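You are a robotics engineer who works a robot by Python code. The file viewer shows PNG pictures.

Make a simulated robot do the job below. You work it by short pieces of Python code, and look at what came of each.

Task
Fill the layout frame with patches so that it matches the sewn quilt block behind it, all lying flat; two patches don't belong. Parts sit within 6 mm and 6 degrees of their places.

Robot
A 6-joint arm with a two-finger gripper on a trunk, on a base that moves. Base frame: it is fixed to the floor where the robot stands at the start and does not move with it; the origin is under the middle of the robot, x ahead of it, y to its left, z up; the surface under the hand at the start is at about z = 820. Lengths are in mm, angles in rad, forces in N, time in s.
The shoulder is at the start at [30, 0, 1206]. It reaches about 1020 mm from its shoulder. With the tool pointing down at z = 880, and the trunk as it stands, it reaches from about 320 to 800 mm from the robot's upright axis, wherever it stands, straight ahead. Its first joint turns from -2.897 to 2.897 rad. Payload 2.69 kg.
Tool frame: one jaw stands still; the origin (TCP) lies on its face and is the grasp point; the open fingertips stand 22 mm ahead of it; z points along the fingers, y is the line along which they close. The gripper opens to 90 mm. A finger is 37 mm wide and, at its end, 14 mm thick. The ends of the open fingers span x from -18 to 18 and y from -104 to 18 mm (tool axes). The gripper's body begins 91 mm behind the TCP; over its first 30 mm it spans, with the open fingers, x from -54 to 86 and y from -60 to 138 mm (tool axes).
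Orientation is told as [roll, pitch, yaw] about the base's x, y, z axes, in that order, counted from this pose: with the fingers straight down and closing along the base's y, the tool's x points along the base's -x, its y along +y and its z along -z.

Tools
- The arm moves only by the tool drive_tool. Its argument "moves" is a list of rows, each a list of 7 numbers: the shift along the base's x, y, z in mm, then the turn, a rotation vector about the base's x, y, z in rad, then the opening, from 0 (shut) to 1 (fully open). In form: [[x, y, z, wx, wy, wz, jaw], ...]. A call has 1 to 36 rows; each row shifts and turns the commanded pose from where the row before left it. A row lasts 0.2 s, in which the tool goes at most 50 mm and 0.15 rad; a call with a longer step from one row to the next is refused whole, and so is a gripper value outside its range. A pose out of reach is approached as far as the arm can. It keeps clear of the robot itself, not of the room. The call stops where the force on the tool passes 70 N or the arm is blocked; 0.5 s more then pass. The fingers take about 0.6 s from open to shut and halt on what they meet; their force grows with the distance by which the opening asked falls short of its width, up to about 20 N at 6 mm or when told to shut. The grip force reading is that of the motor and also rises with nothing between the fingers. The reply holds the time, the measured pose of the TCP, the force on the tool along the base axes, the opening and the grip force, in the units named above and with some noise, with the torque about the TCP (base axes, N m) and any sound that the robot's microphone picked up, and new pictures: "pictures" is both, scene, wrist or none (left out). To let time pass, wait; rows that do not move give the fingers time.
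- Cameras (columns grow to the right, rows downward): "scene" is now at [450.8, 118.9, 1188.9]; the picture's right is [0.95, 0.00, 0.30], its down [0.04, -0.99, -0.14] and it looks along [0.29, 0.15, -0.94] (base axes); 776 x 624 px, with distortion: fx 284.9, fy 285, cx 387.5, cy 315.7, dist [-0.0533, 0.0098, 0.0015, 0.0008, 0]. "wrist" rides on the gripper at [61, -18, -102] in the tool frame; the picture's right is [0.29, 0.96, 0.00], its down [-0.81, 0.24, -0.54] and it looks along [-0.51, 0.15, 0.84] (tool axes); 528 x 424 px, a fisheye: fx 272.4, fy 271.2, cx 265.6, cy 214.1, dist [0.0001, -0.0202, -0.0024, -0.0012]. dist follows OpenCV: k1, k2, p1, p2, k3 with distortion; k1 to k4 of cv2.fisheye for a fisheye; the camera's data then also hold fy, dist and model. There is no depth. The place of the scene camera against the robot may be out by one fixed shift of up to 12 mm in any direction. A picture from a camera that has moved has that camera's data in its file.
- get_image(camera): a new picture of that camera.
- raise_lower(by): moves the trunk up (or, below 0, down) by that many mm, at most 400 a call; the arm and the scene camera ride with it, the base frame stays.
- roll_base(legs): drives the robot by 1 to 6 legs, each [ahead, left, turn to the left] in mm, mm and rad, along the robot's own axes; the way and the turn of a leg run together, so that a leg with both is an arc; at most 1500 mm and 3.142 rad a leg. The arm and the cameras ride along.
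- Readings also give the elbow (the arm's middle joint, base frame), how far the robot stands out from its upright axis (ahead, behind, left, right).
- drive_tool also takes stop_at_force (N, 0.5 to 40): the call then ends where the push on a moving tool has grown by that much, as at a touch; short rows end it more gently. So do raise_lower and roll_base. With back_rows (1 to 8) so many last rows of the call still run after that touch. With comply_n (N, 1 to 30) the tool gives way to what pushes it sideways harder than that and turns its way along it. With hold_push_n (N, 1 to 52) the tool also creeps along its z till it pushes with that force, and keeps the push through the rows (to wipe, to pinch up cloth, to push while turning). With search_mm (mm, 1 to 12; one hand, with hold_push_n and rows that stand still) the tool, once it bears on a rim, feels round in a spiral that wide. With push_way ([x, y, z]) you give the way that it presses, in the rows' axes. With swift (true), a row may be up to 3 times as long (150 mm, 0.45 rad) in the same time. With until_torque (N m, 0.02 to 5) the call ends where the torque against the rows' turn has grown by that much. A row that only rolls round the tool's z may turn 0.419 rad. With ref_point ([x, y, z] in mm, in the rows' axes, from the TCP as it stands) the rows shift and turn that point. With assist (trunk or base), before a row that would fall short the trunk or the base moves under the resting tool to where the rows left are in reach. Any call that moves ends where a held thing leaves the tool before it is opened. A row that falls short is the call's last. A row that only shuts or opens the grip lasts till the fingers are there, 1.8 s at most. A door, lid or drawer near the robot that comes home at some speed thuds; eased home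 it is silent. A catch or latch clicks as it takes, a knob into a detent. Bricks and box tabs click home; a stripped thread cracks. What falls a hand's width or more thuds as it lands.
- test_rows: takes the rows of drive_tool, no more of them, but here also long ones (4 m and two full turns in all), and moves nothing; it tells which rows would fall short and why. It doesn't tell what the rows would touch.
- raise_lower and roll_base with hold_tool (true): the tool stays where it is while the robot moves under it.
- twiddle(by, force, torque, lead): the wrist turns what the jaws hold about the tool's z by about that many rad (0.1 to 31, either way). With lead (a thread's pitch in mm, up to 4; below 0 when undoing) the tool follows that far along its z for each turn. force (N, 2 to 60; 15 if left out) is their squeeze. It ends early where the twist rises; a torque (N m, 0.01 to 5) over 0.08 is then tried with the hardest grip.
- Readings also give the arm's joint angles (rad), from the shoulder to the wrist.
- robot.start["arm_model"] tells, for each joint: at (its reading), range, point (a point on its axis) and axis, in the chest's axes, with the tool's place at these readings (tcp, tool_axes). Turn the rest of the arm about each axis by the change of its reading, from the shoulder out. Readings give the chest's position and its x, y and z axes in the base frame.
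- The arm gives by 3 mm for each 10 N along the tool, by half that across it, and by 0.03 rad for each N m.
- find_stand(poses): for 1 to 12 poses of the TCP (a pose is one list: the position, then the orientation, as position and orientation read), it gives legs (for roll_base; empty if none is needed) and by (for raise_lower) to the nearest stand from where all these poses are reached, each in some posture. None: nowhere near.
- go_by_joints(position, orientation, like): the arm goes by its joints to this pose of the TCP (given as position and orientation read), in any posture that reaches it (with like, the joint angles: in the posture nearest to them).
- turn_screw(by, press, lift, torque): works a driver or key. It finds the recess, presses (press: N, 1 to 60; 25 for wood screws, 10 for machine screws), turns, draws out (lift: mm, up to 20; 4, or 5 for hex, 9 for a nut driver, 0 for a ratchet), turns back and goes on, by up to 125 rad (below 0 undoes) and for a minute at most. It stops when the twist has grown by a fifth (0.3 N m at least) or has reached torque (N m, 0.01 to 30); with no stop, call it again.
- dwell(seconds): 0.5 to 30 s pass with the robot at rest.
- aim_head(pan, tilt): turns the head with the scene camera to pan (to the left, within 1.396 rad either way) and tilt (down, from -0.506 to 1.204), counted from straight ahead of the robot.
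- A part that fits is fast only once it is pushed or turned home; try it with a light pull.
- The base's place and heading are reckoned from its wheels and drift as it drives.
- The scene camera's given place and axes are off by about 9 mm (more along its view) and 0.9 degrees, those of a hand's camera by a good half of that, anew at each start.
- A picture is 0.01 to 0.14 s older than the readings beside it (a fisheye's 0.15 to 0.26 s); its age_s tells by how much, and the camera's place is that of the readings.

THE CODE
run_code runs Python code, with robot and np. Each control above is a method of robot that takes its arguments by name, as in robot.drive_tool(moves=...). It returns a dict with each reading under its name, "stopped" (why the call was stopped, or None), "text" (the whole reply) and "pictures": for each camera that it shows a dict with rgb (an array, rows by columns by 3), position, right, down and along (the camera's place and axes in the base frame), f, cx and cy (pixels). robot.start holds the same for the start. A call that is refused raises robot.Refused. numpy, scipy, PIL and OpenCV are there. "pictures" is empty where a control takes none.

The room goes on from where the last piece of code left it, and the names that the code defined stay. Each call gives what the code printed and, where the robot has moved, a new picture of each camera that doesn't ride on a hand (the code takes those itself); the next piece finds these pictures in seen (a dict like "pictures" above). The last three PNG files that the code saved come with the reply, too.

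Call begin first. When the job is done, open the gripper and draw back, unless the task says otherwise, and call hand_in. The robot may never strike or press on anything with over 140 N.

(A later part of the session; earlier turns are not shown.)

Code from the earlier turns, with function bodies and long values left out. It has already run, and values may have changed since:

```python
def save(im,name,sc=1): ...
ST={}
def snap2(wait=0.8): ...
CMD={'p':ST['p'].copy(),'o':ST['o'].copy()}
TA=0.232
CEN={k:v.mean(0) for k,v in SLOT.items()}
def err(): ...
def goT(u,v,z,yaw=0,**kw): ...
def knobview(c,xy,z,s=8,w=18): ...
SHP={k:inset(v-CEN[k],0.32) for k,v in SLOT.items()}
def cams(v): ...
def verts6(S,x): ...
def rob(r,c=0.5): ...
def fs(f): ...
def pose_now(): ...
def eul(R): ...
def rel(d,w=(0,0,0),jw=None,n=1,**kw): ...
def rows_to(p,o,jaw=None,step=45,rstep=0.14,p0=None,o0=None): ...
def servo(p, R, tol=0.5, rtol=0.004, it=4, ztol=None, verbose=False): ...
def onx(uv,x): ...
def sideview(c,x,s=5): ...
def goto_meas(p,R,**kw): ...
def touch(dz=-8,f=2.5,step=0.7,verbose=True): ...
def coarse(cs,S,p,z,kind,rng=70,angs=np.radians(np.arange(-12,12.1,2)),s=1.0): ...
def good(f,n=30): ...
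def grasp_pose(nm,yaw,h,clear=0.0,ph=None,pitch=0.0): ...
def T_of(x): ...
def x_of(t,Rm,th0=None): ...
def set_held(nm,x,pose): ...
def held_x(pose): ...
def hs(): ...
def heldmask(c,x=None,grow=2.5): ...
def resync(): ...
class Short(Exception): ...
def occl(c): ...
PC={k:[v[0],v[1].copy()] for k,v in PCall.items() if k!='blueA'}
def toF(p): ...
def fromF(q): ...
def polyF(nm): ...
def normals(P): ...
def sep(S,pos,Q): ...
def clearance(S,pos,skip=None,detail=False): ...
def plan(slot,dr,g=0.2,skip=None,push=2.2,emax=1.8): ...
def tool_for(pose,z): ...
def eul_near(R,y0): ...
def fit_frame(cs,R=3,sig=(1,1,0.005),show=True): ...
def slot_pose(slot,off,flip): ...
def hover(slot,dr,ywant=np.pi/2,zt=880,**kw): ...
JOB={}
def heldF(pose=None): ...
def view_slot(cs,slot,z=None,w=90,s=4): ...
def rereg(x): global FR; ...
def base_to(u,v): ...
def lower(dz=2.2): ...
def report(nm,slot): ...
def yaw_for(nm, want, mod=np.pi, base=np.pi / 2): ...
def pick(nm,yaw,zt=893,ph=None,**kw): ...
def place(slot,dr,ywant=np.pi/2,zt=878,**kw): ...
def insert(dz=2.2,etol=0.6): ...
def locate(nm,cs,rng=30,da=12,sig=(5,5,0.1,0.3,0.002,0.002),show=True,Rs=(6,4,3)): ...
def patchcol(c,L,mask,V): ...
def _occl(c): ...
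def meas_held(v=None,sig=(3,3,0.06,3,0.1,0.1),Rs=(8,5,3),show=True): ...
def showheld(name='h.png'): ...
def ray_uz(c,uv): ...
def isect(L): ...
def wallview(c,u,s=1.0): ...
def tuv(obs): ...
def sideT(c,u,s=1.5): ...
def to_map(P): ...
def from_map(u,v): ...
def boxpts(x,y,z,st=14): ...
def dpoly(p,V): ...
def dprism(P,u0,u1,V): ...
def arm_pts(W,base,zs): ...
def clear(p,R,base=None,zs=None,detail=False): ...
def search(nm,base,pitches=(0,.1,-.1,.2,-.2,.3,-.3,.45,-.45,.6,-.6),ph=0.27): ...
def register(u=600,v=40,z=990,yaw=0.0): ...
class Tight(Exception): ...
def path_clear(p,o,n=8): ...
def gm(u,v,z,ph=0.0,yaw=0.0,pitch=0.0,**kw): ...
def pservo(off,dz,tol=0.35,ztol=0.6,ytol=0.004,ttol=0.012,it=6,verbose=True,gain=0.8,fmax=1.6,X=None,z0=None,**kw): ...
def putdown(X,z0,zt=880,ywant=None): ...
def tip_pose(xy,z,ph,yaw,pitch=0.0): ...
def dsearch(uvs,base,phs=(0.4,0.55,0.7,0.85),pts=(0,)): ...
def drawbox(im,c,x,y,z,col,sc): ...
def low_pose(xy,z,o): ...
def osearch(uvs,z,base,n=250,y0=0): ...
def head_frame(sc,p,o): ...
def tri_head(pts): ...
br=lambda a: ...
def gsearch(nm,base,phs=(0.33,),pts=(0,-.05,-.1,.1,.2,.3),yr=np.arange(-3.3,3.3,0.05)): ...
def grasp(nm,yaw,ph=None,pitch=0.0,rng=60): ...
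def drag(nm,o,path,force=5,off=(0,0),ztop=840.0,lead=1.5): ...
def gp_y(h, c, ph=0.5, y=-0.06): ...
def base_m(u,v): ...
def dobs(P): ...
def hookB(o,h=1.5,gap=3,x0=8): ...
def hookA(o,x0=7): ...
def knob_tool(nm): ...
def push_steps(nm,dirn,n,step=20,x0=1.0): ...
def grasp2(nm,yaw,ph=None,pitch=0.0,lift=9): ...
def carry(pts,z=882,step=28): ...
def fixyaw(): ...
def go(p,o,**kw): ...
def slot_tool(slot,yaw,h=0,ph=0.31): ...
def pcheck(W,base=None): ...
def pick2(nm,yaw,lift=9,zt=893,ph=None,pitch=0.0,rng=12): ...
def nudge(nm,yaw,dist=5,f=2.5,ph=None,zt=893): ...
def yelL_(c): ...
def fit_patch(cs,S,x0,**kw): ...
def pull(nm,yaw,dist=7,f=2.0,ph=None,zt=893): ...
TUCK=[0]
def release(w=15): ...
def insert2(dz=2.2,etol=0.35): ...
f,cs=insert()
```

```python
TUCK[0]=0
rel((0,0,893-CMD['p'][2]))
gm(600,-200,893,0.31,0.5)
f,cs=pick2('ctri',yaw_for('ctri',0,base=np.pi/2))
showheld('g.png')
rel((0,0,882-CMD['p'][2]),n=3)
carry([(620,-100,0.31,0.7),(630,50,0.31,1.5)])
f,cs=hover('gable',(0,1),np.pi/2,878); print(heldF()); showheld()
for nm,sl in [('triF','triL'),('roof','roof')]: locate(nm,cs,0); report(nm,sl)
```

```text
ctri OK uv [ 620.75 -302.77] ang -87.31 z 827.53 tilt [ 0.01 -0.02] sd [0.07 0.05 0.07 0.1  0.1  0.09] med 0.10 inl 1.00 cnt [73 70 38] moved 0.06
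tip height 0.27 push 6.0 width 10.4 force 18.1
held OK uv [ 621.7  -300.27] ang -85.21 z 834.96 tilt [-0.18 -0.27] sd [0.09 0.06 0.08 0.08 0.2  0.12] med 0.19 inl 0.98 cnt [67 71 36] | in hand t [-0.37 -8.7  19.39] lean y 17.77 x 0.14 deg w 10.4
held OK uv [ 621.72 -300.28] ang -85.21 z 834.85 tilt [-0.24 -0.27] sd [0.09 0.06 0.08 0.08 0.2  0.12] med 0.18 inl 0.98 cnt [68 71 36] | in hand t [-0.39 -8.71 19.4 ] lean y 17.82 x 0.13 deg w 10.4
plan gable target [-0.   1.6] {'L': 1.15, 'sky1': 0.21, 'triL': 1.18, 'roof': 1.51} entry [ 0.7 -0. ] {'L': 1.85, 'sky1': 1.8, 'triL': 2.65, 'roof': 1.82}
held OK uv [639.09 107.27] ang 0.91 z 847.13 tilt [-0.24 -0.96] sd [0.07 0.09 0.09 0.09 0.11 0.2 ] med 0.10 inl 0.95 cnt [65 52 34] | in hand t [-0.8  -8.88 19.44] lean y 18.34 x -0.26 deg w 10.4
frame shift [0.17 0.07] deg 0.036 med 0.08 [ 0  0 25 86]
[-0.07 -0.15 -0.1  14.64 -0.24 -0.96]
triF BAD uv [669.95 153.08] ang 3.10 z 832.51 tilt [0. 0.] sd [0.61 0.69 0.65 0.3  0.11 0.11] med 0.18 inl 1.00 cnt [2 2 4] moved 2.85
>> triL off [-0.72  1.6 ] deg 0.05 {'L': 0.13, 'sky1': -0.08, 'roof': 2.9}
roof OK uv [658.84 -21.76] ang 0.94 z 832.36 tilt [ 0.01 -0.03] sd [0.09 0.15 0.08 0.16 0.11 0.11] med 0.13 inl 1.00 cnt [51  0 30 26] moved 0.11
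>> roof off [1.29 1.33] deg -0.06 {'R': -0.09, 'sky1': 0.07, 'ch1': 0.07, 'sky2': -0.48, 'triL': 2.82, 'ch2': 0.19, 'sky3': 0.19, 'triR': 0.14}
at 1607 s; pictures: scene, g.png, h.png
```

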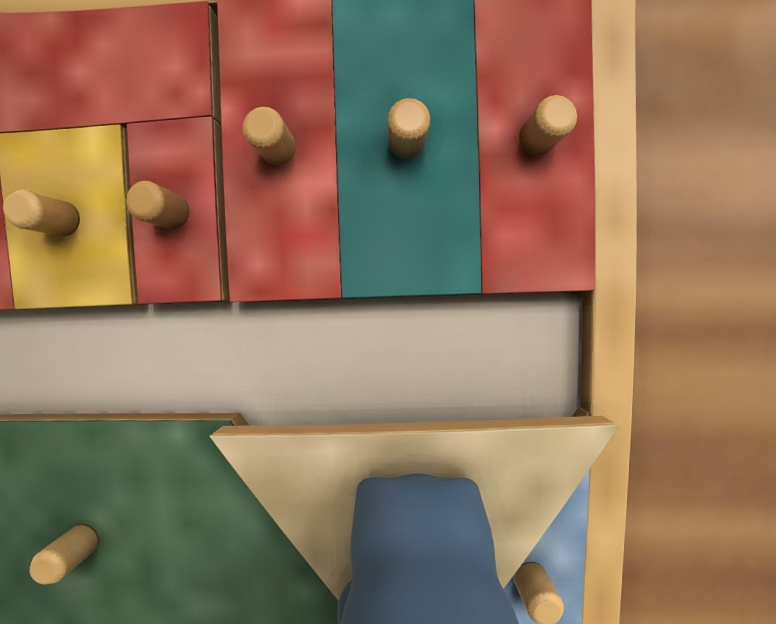

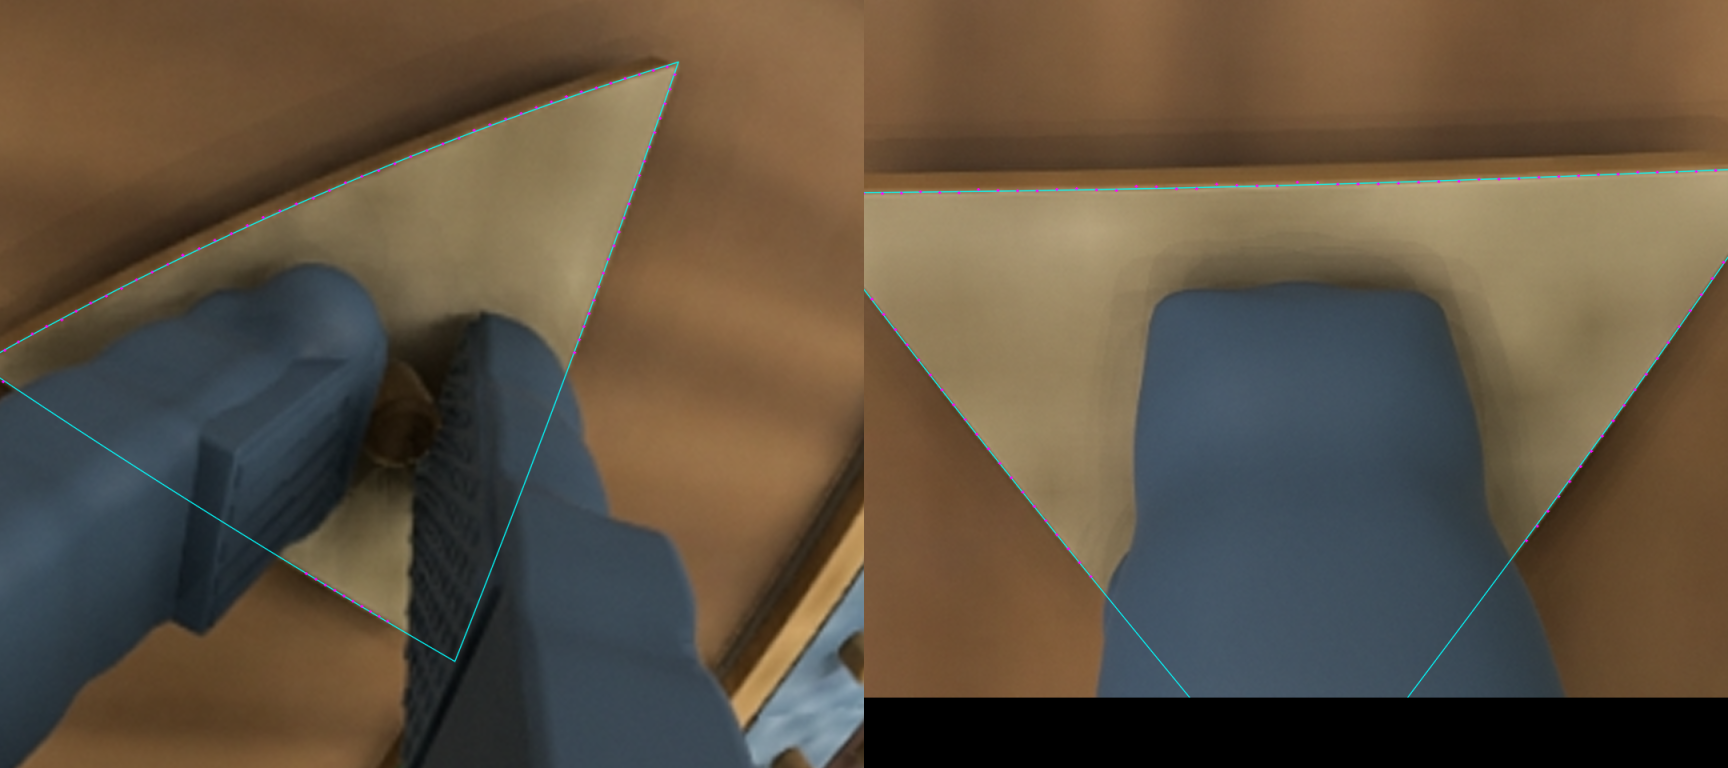

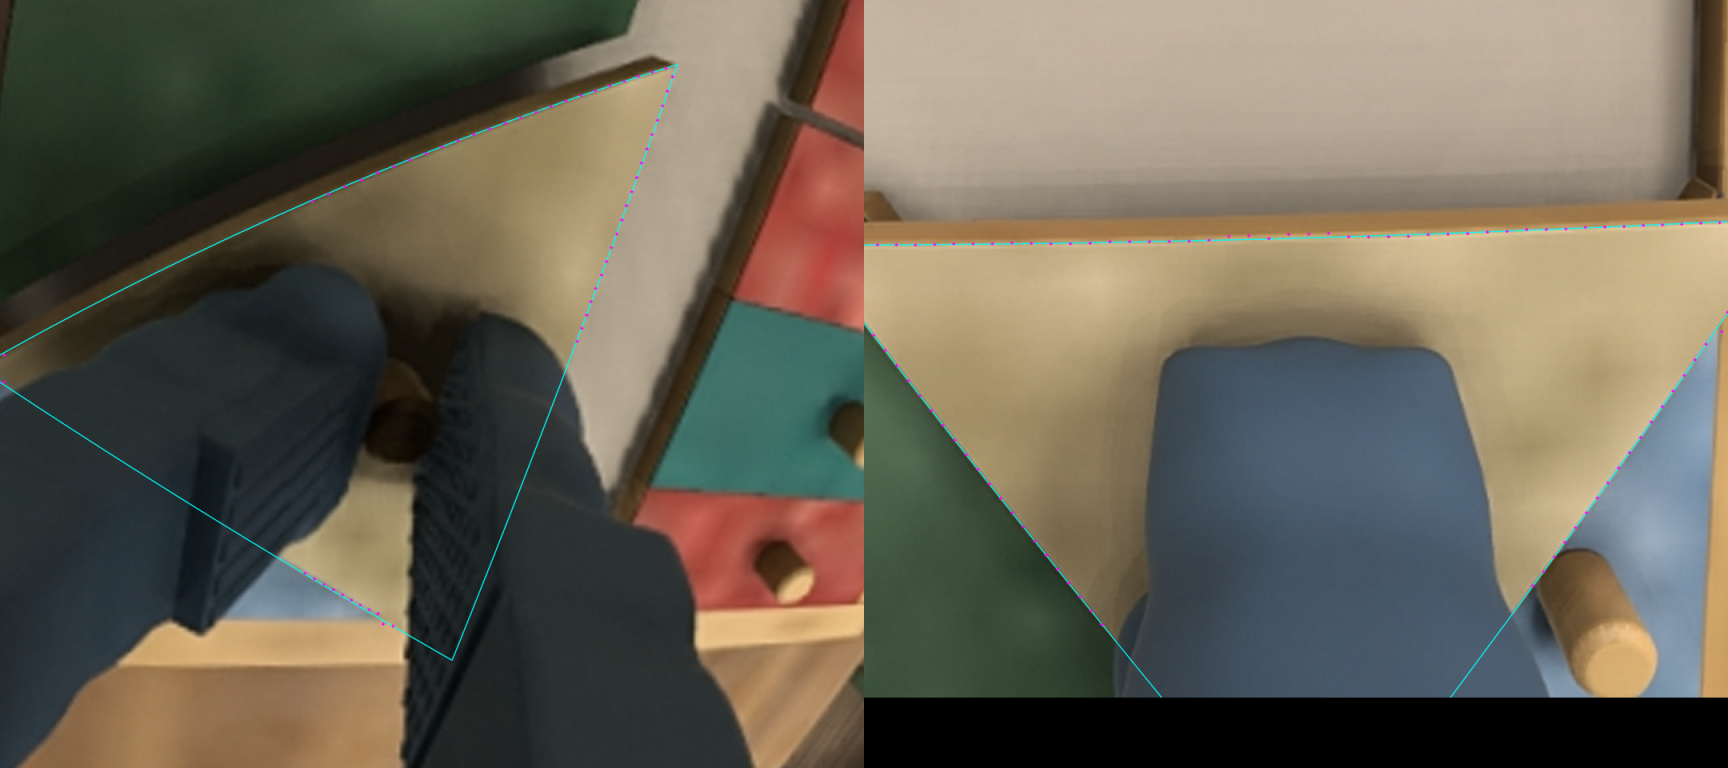

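```python
JOB['e']=np.array([1.5,-4.0]); JOB['t']=np.array([0.1,1.3])
f,cs=insert()
save(view_slot(cs,'gable'),'a.png')
```

```text
entry [ 1.07 -4.11 -0.11 10.08 -0.03  0.18]
down  [ 1.07 -5.81 -0.11  1.74 -0.05  0.21]
home  True [ 0.27  1.74 -0.09  2.06 -0.03  0.19] [-0.76, 0.1, -0.43]
open 14.6 [-0.59, -0.26, 0.38] [ 0.59  1.76 -0.09  2.58 -0.09  0.26]
ctri OK uv [640.81 106.66] ang 1.13 z 832.62 tilt [-0.18 -0.31] sd [0.07 0.09 0.09 0.12 0.17 0.27] med 0.14 inl 0.99 cnt [70 68 38] moved 0.35
frame shift [0.11 0.04] deg 0.064 med 0.10 [27  0 29 90]
>> gable off [0.57 1.55] deg 0.12 {'L': 1.79, 'sky1': 0.25, 'triL': 1.67, 'roof': 0.98}
at 1621 s; pictures: scene, a.png
```

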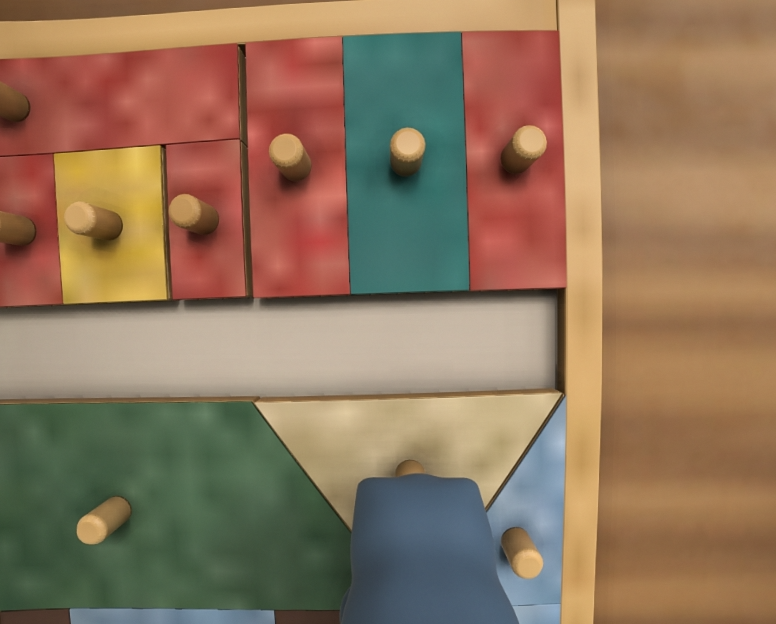

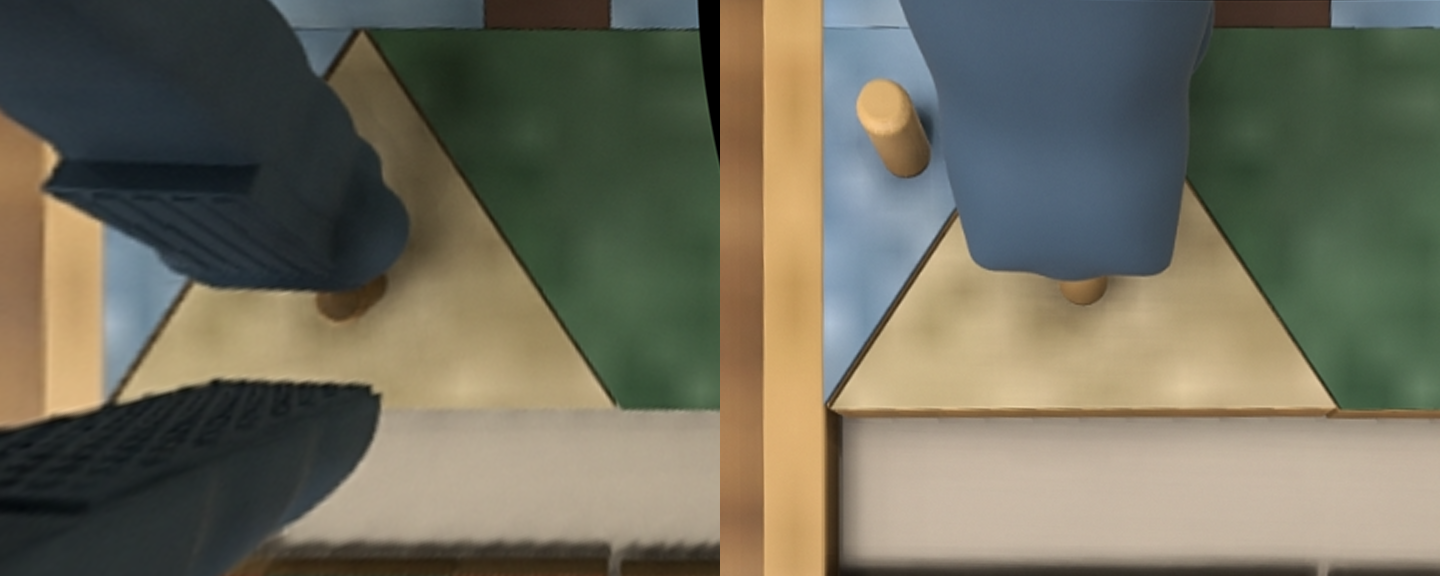

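```python
rel((0,0,893-CMD['p'][2]))
gm(720,-40,893,0.31,0.6)
y=yaw_for('long1',0,base=0); print(y-TA,clear(*grasp_pose('long1',y,0,0),detail=True))
f,cs=pick2('long1',y)
showheld('g.png')
```

```text
-0.0605879479220055 {'body-table': 73, 'head-table': 94, 'arm-wall': 157}
long1 OK uv [ 829.15 -141.53] ang -3.48 z 827.33 tilt [ 0.01 -0.01] sd [0.05 0.09 0.05 0.13 0.09 0.11] med 0.11 inl 1.00 cnt [112  15  65  30] moved 0.29
tip height 0.27 push 3.1 width 10.0 force 19.4
held OK uv [ 828.84 -139.2 ] ang -3.38 z 834.88 tilt [-0.07 -0.01] sd [0.06 0.09 0.05 0.13 0.14 0.3 ] med 0.12 inl 1.00 cnt [104  15  48  30] | in hand t [ 0.47 -8.76 19.87] lean y 17.60 x -0.06 deg w 10.0
held OK uv [ 828.84 -139.22] ang -3.38 z 834.88 tilt [-0.09  0.03] sd [0.06 0.09 0.05 0.13 0.14 0.31] med 0.13 inl 1.00 cnt [104  15  48  30] | in hand t [ 0.47 -8.78 19.87] lean y 17.62 x -0.11 deg w 10.0
at 1642 s; pictures: scene, g.png
```

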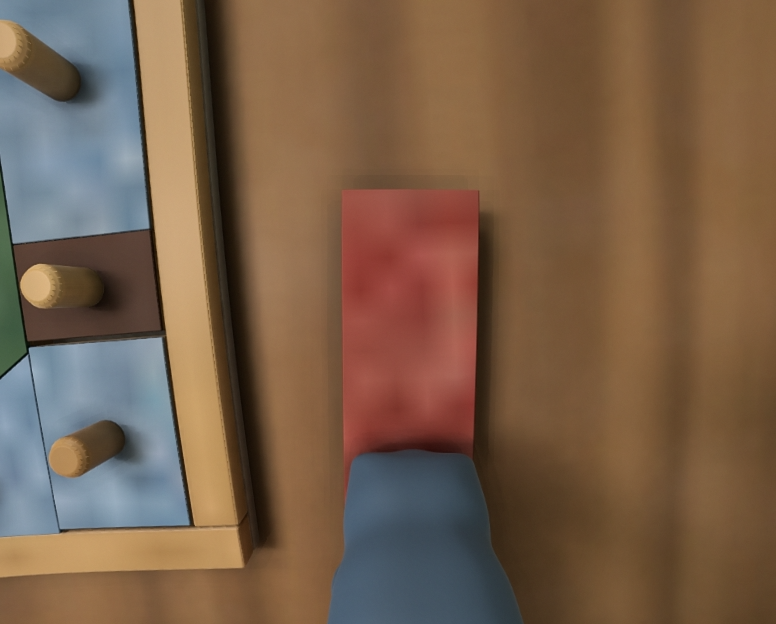

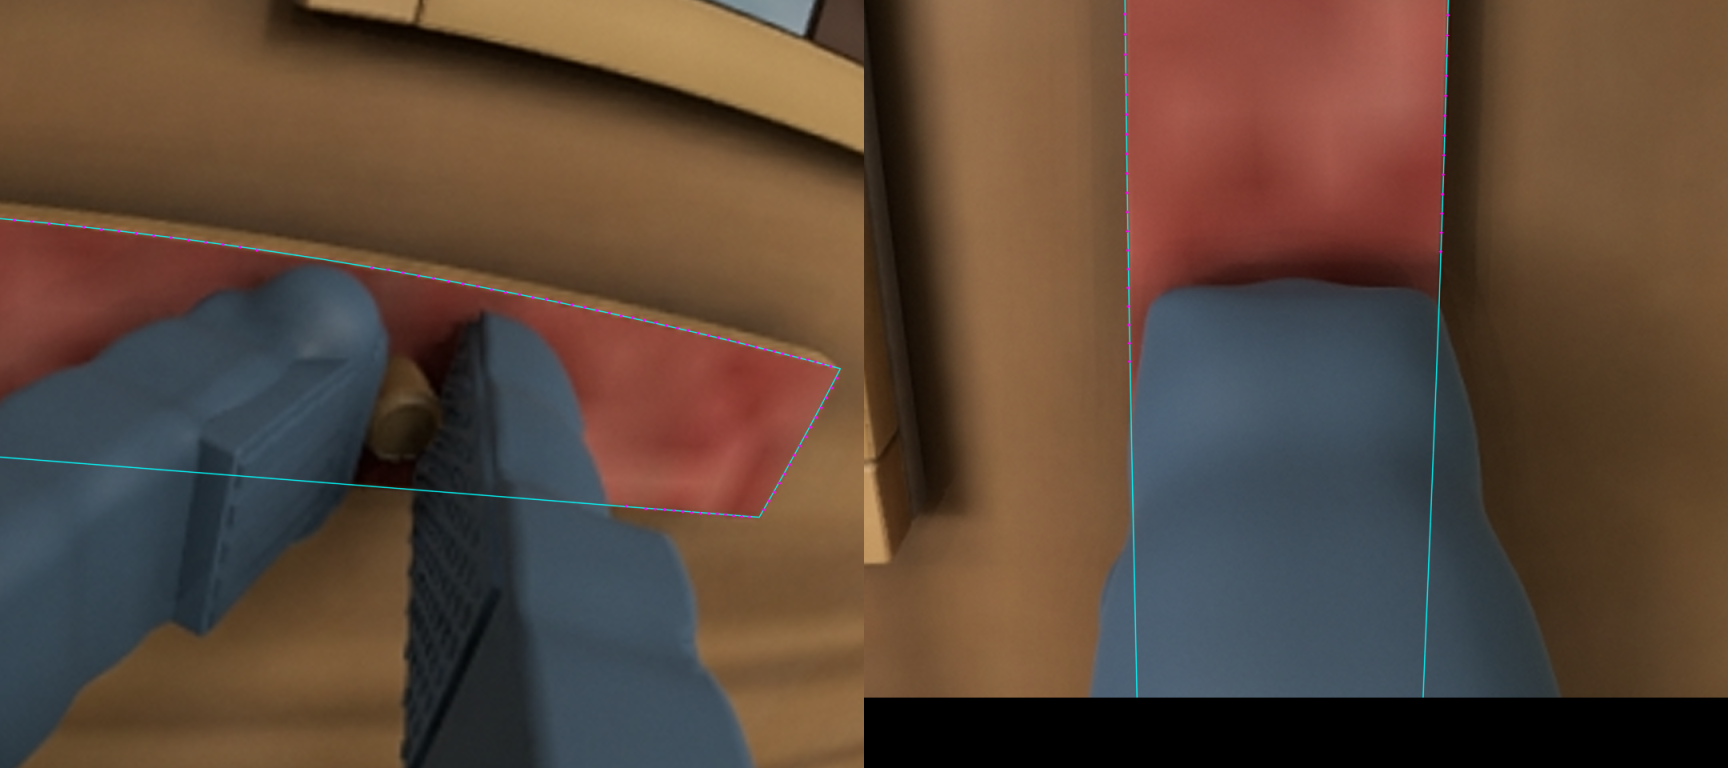

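```python
rel((0,0,884-CMD['p'][2]),n=4)
carry([(700,-90,0.31,-0.02),(595,-52,0.31,0.015)],z=884,step=20)
f,cs=hover('band',(1,0),0,880); print(heldF()); showheld()
for nm,sl in [('roof','roof'),('redR','w1'),('yelL','y1'),('red3','w2'),('yelF','y2'),('redL','w3'),('redF2','doorR')]: 
    if locate(nm,cs,0,show=False): report(nm,sl)
```

```text
plan band target [ 0.6 -0. ] {'R': 0.27, 'triR': 2.97, 'roof': 1.82, 'w3': 1.96, 'y2': 1.54, 'w2': 1.91, 'doorR': 3.13, 'y1': 1.64, 'w1': 2.01, 'gable': 2.33} entry [-0.8  0.1] {'R': 1.67, 'triR': 2.87, 'roof': 1.73, 'w3': 2.06, 'y2': 1.64, 'w2': 2.01, 'doorR': 1.73, 'y1': 1.74, 'w1': 2.11, 'gable': 2.23}
held OK uv [589.12 -52.63] ang 1.11 z 847.64 tilt [-0.06 -0.23] sd [0.07 0.09 0.06 0.13 0.15 0.31] med 0.12 inl 1.00 cnt [102  15  45  30] | in hand t [ 0.39 -8.95 19.95] lean y 17.65 x 0.05 deg w 10.0
frame shift [-0.06  0.08] deg 0.016 med 0.06 [99 22  0  0]
[-1.07 -0.93  0.1  15.14 -0.06 -0.23]
>> roof off [0.22 3.05] deg 0.03 {'R': 0.9, 'sky1': -1.5, 'ch1': -1.51, 'sky2': -2.1, 'triL': 2.54, 'ch2': -1.63, 'sky3': -1.45, 'triR': -0.1, 'gable': 1.05}
>> w1 off [ 0.71 -1.32] deg 0.16 {'sill': 0.06, 'doorR': 3.15, 'y1': 2.04}
>> y1 off [ 2.13 -0.75] deg 0.13 {'sill': 0.61, 'w2': -0.06, 'w1': 2.05}
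>> w2 off [ 1.76 -1.18] deg 0.07 {'sill': 0.21, 'y2': -0.61, 'y1': 0.23}
>> y2 off [ 1.17 -0.68] deg 0.04 {'sill': 0.71, 'w3': 0.04, 'w2': 0.03}
>> w3 off [ 0.49 -0.93] deg -0.06 {'R': 0.35, 'sill': 0.45, 'y2': -0.09}
>> doorR off [-1.72 -0.63] deg 0.03 {'B': 0.18, 'sill': 2.77, 'door': 0.25, 'w1': 3.01}
at 1650 s; pictures: scene, h.png
```

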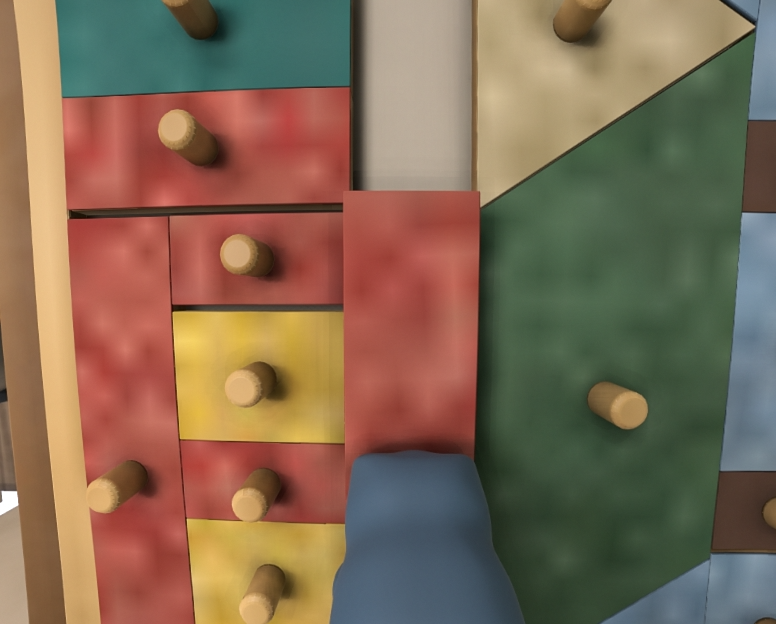

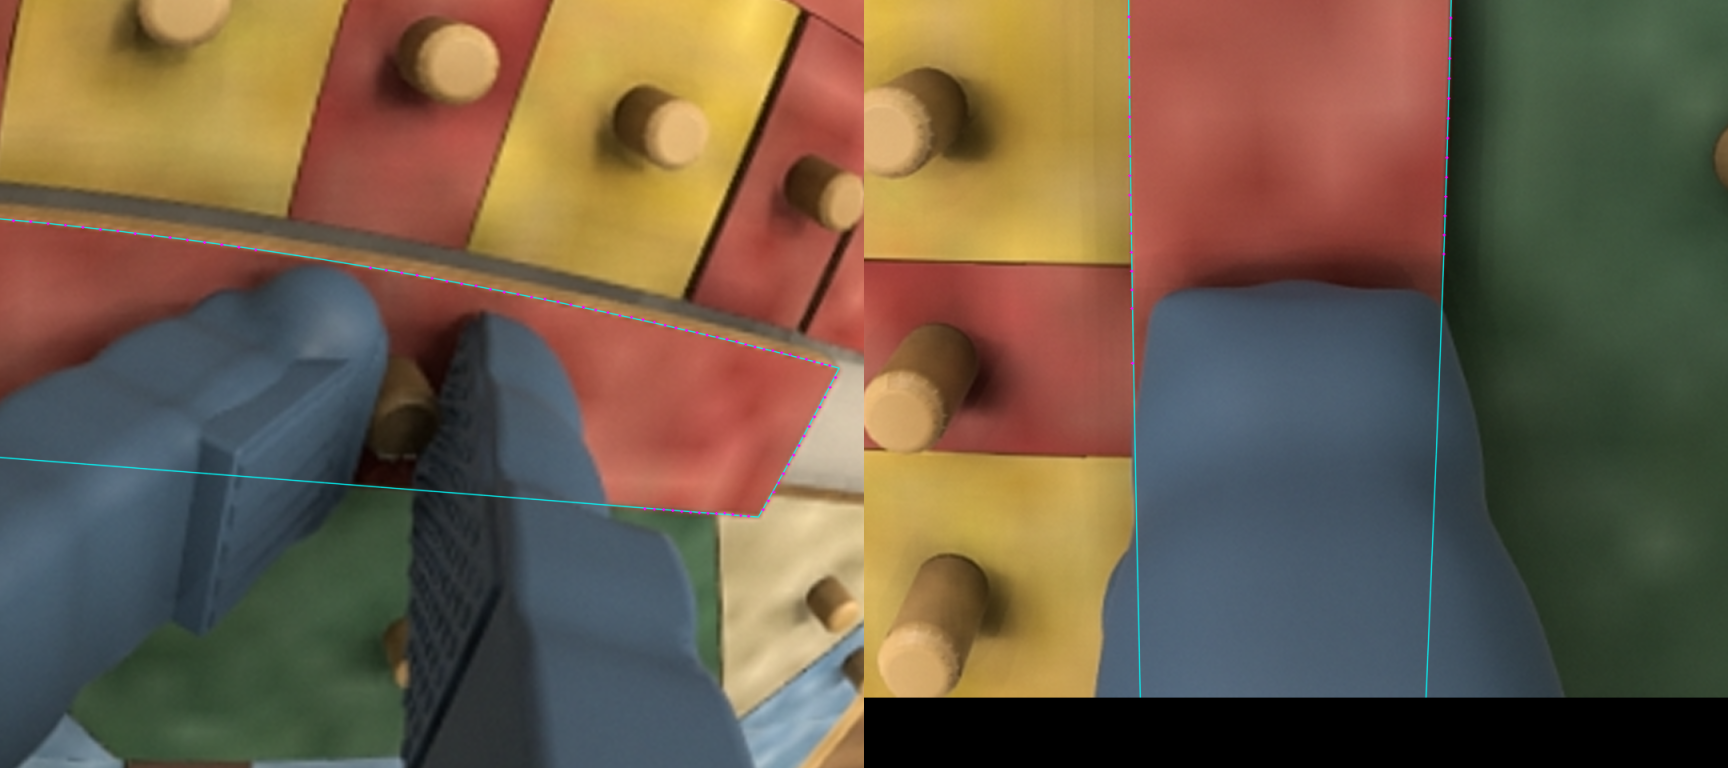

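```python
PC['roof'][1]=fromF(np.r_[CEN['roof']+[1.2,1.3],0])
JOB['e']=np.array([-2.5,0.2]); JOB['t']=np.array([0.6,0.1])
f,cs=insert2()
save(view_slot(cs,'band',w=130,s=3),'a.png')
```

```text
entry [-2.39  0.35  0.1   9.05 -0.06 -0.24]
in    False [-1.32 -0.35  0.09  5.35 -0.07 -0.23] [-0.2, 0.1, -0.52]
held OK uv [589.68 -52.35] ang 1.13 z 837.87 tilt [-0.06 -0.64] sd [0.07 0.09 0.06 0.13 0.15 0.32] med 0.12 inl 1.00 cnt [104  15  45  30] | in hand t [ 0.41 -8.92 19.92] lean y 17.75 x 0.46 deg w 10.0
down  [-1.72 -0.15  0.14  2.27 -0.05 -0.64]
home  True [ 0.25  0.11  0.12  1.99 -0.21 -0.09] [-0.6, -0.28, -0.54]
open 15.0 [0.11, -0.09, 0.18] [ 0.63  0.21  0.12  1.7  -0.23 -0.02]
long1 OK uv [590.12 -54.5 ] ang 1.09 z 832.59 tilt [-0.26  0.43] sd [0.07 0.1  0.06 0.17 0.21 0.38] med 0.13 inl 0.95 cnt [112  15  50  30] moved 0.57
frame shift [-0.1   0.18] deg 0.028 med 0.06 [107  31   0   0]
>> band off [0.82 0.04] deg 0.08 {'R': 0.03, 'triR': 2.79, 'roof': 1.77, 'w3': 1.68, 'y2': 1.4, 'w2': 1.85, 'doorR': 3.24, 'y1': 1.36, 'w1': 1.87, 'gable': 2.43}
at 1663 s; pictures: scene, a.png
```

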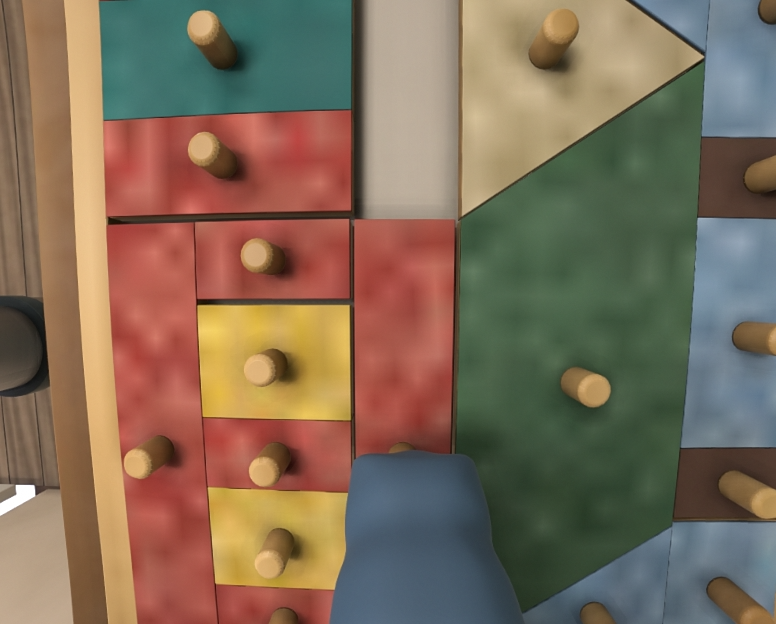

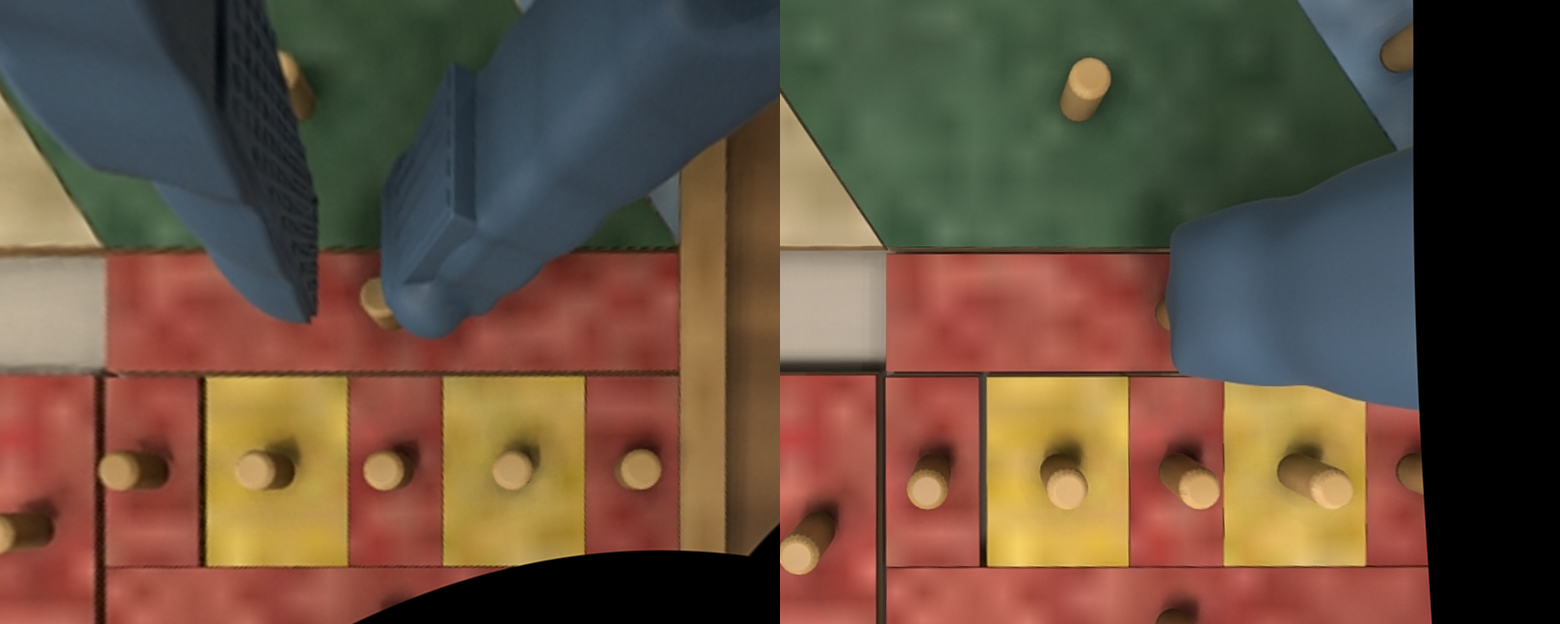

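```python
rel((0,0,893-CMD['p'][2]))
gm(530,-220,893,0.31,0.0)
y=yaw_for('crect',0,base=0); print(y-TA,clear(*grasp_pose('crect',y,0,0),detail=True))
f,cs=pick2('crect',y)
showheld('g.png'); print(ST['r']['joint angles'])
rel((0,0,884-CMD['p'][2]),n=4)
carry([(560,-150,0.31,0.02),(590,100,0.31,0.015)],z=884,step=22)
f,cs=hover('crect',(0,0),0,880); print(heldF()); showheld()
```

```text
0.01895692116914713 {'body-table': 73, 'head-table': 94, 'arm-table': 177}
crect OK uv [ 483.31 -329.38] ang 1.10 z 827.37 tilt [0.01 0.  ] sd [0.06 0.07 0.08 0.17 0.11 0.11] med 0.09 inl 1.00 cnt [74 15 32 26] moved 0.01
tip height 0.26 push 3.0 width 10.9 force 16.3
held OK uv [ 482.84 -327.42] ang 1.28 z 835.00 tilt [ 0.43 -0.63] sd [0.09 0.06 0.12 0.27 0.29 0.52] med 0.14 inl 0.99 cnt [63 11 18 30] | in hand t [-0.07 -9.04 19.98] lean y 17.56 x 0.79 deg w 10.1
held OK uv [ 482.85 -327.43] ang 1.28 z 834.96 tilt [ 0.42 -0.62] sd [0.09 0.06 0.12 0.27 0.29 0.52] med 0.15 inl 0.99 cnt [64 11 18 30] | in hand t [-0.07 -9.06 20.  ] lean y 17.57 x 0.77 deg w 10.1
[0.562, 0.867, 0.0, 2.019, 0.44, 0.52, -1.218]
plan crect target [-0. -0.] {'L': 0.87, 'triL': 2.96, 'roof': 2.48, 'doorR': 1.26, 'door': 1.32, 'doorL': 1.54, 'w1': 2.01, 'gable': 2.06, 'band': 1.43} entry [ 0.3 -0. ] {'L': 1.17, 'triL': 2.96, 'roof': 2.23, 'doorR': 1.26, 'door': 1.32, 'doorL': 1.54, 'w1': 2.01, 'gable': 2.06, 'band': 1.13}
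held OK uv [588.47 106.14] ang 1.44 z 849.18 tilt [-0.22  0.08] sd [0.1  0.06 0.13 0.31 0.33 0.49] med 0.15 inl 1.00 cnt [59 11 20 30] | in hand t [-0.16 -9.16 20.24] lean y 17.66 x 0.80 deg w 10.1
frame shift [0.3  0.02] deg 0.045 med 0.07 [37  0  0 97]
[ 0.17  1.21  0.43 16.69 -0.22  0.08]
at 1694 s; pictures: scene, g.png, h.png
```

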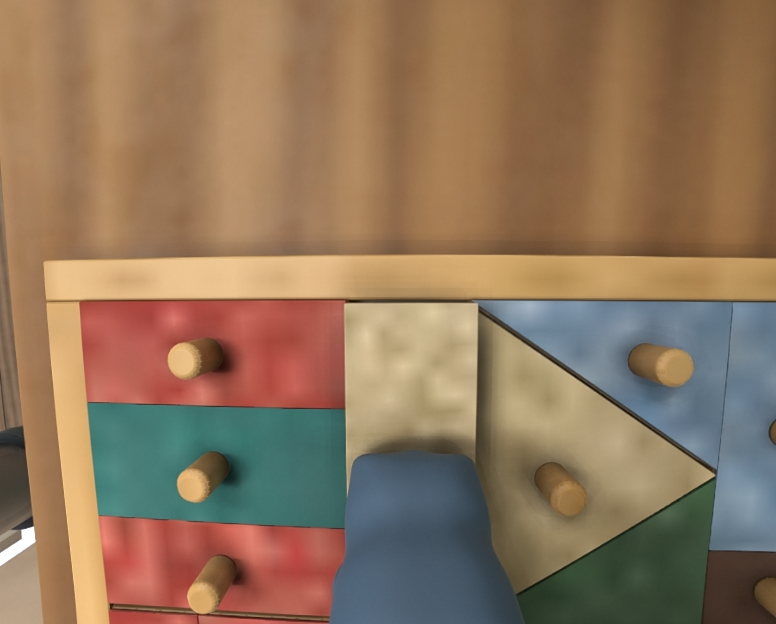

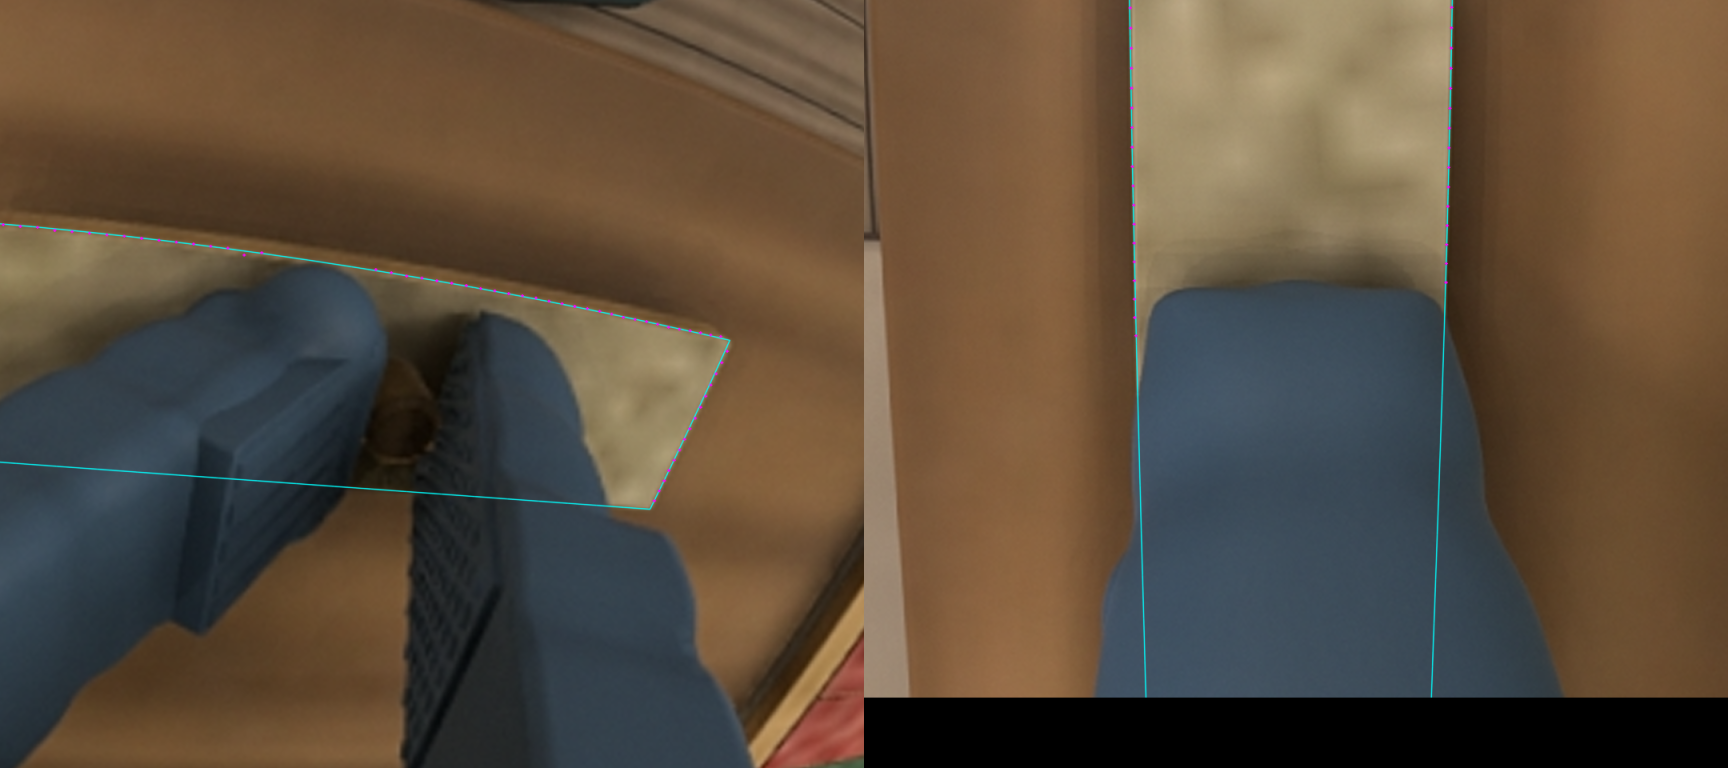

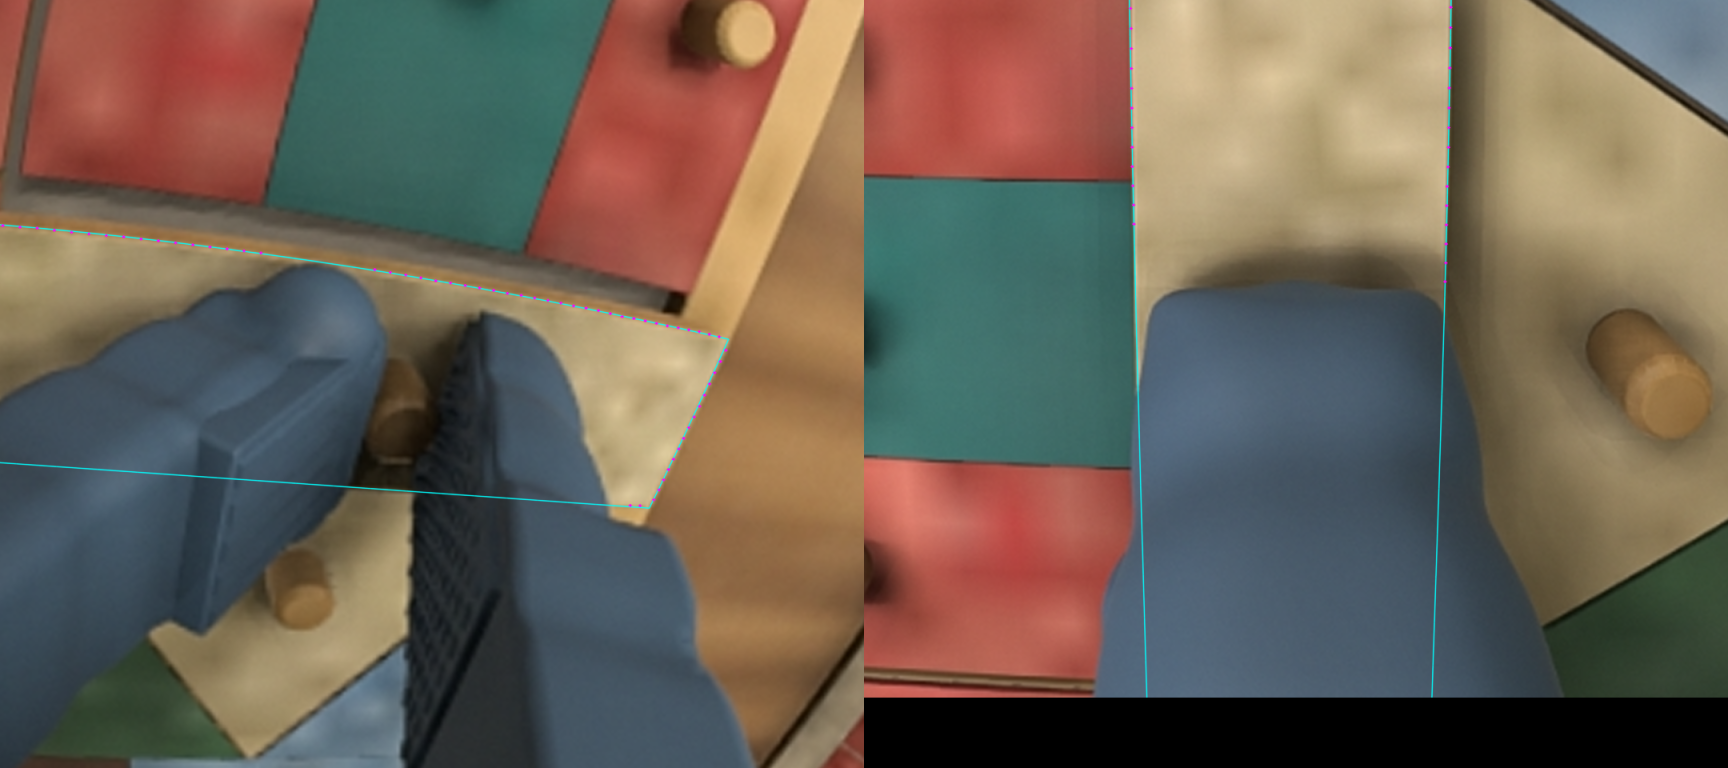

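```python
JOB['e']=np.array([0.45,0.4]); JOB['t']=np.array([0.3,0.3])
f,cs=insert2(etol=0.3)
save(view_slot(cs,'crect',w=110,s=3.5),'a.png')
```

```text
entry [ 0.65  0.59 -0.07  9.15 -0.29  0.14]
in    False [ 0.73  0.45 -0.07  5.75 -0.3   0.15] [0.31, -0.55, -0.21]
held OK uv [587.71 105.54] ang 0.92 z 838.29 tilt [-0.48  0.56] sd [0.11 0.06 0.13 0.32 0.33 0.47] med 0.17 inl 1.00 cnt [59 11 20 30] | in hand t [-0.15 -9.18 20.19] lean y 17.74 x 0.33 deg w 10.1
down  [ 0.41  1.05 -0.08  2.59 -0.49  0.56]
home  True [ 0.04  0.64 -0.11  1.62 -0.19  0.02] [0.11, -0.12, -0.36]
open 14.6 [0.06, 0.08, -0.16] [ 0.41  0.85 -0.11  1.37 -0.26  0.09]
crect OK uv [587.9  105.85] ang 0.64 z 832.19 tilt [-0.13  0.63] sd [0.08 0.07 0.12 0.31 0.37 0.54] med 0.09 inl 0.99 cnt [75 14 30 28] moved 0.41
frame shift [0.25 0.15] deg 0.052 med 0.08 [ 41   0   0 117]
>> crect off [0.45 0.64] deg -0.37 {'L': 1.19, 'triL': 2.09, 'roof': 1.88, 'doorR': 1.5, 'door': 1.82, 'doorL': 2.34, 'w1': 2.23, 'gable': 1.01, 'band': 0.85}
at 1706 s; pictures: scene, a.png
```

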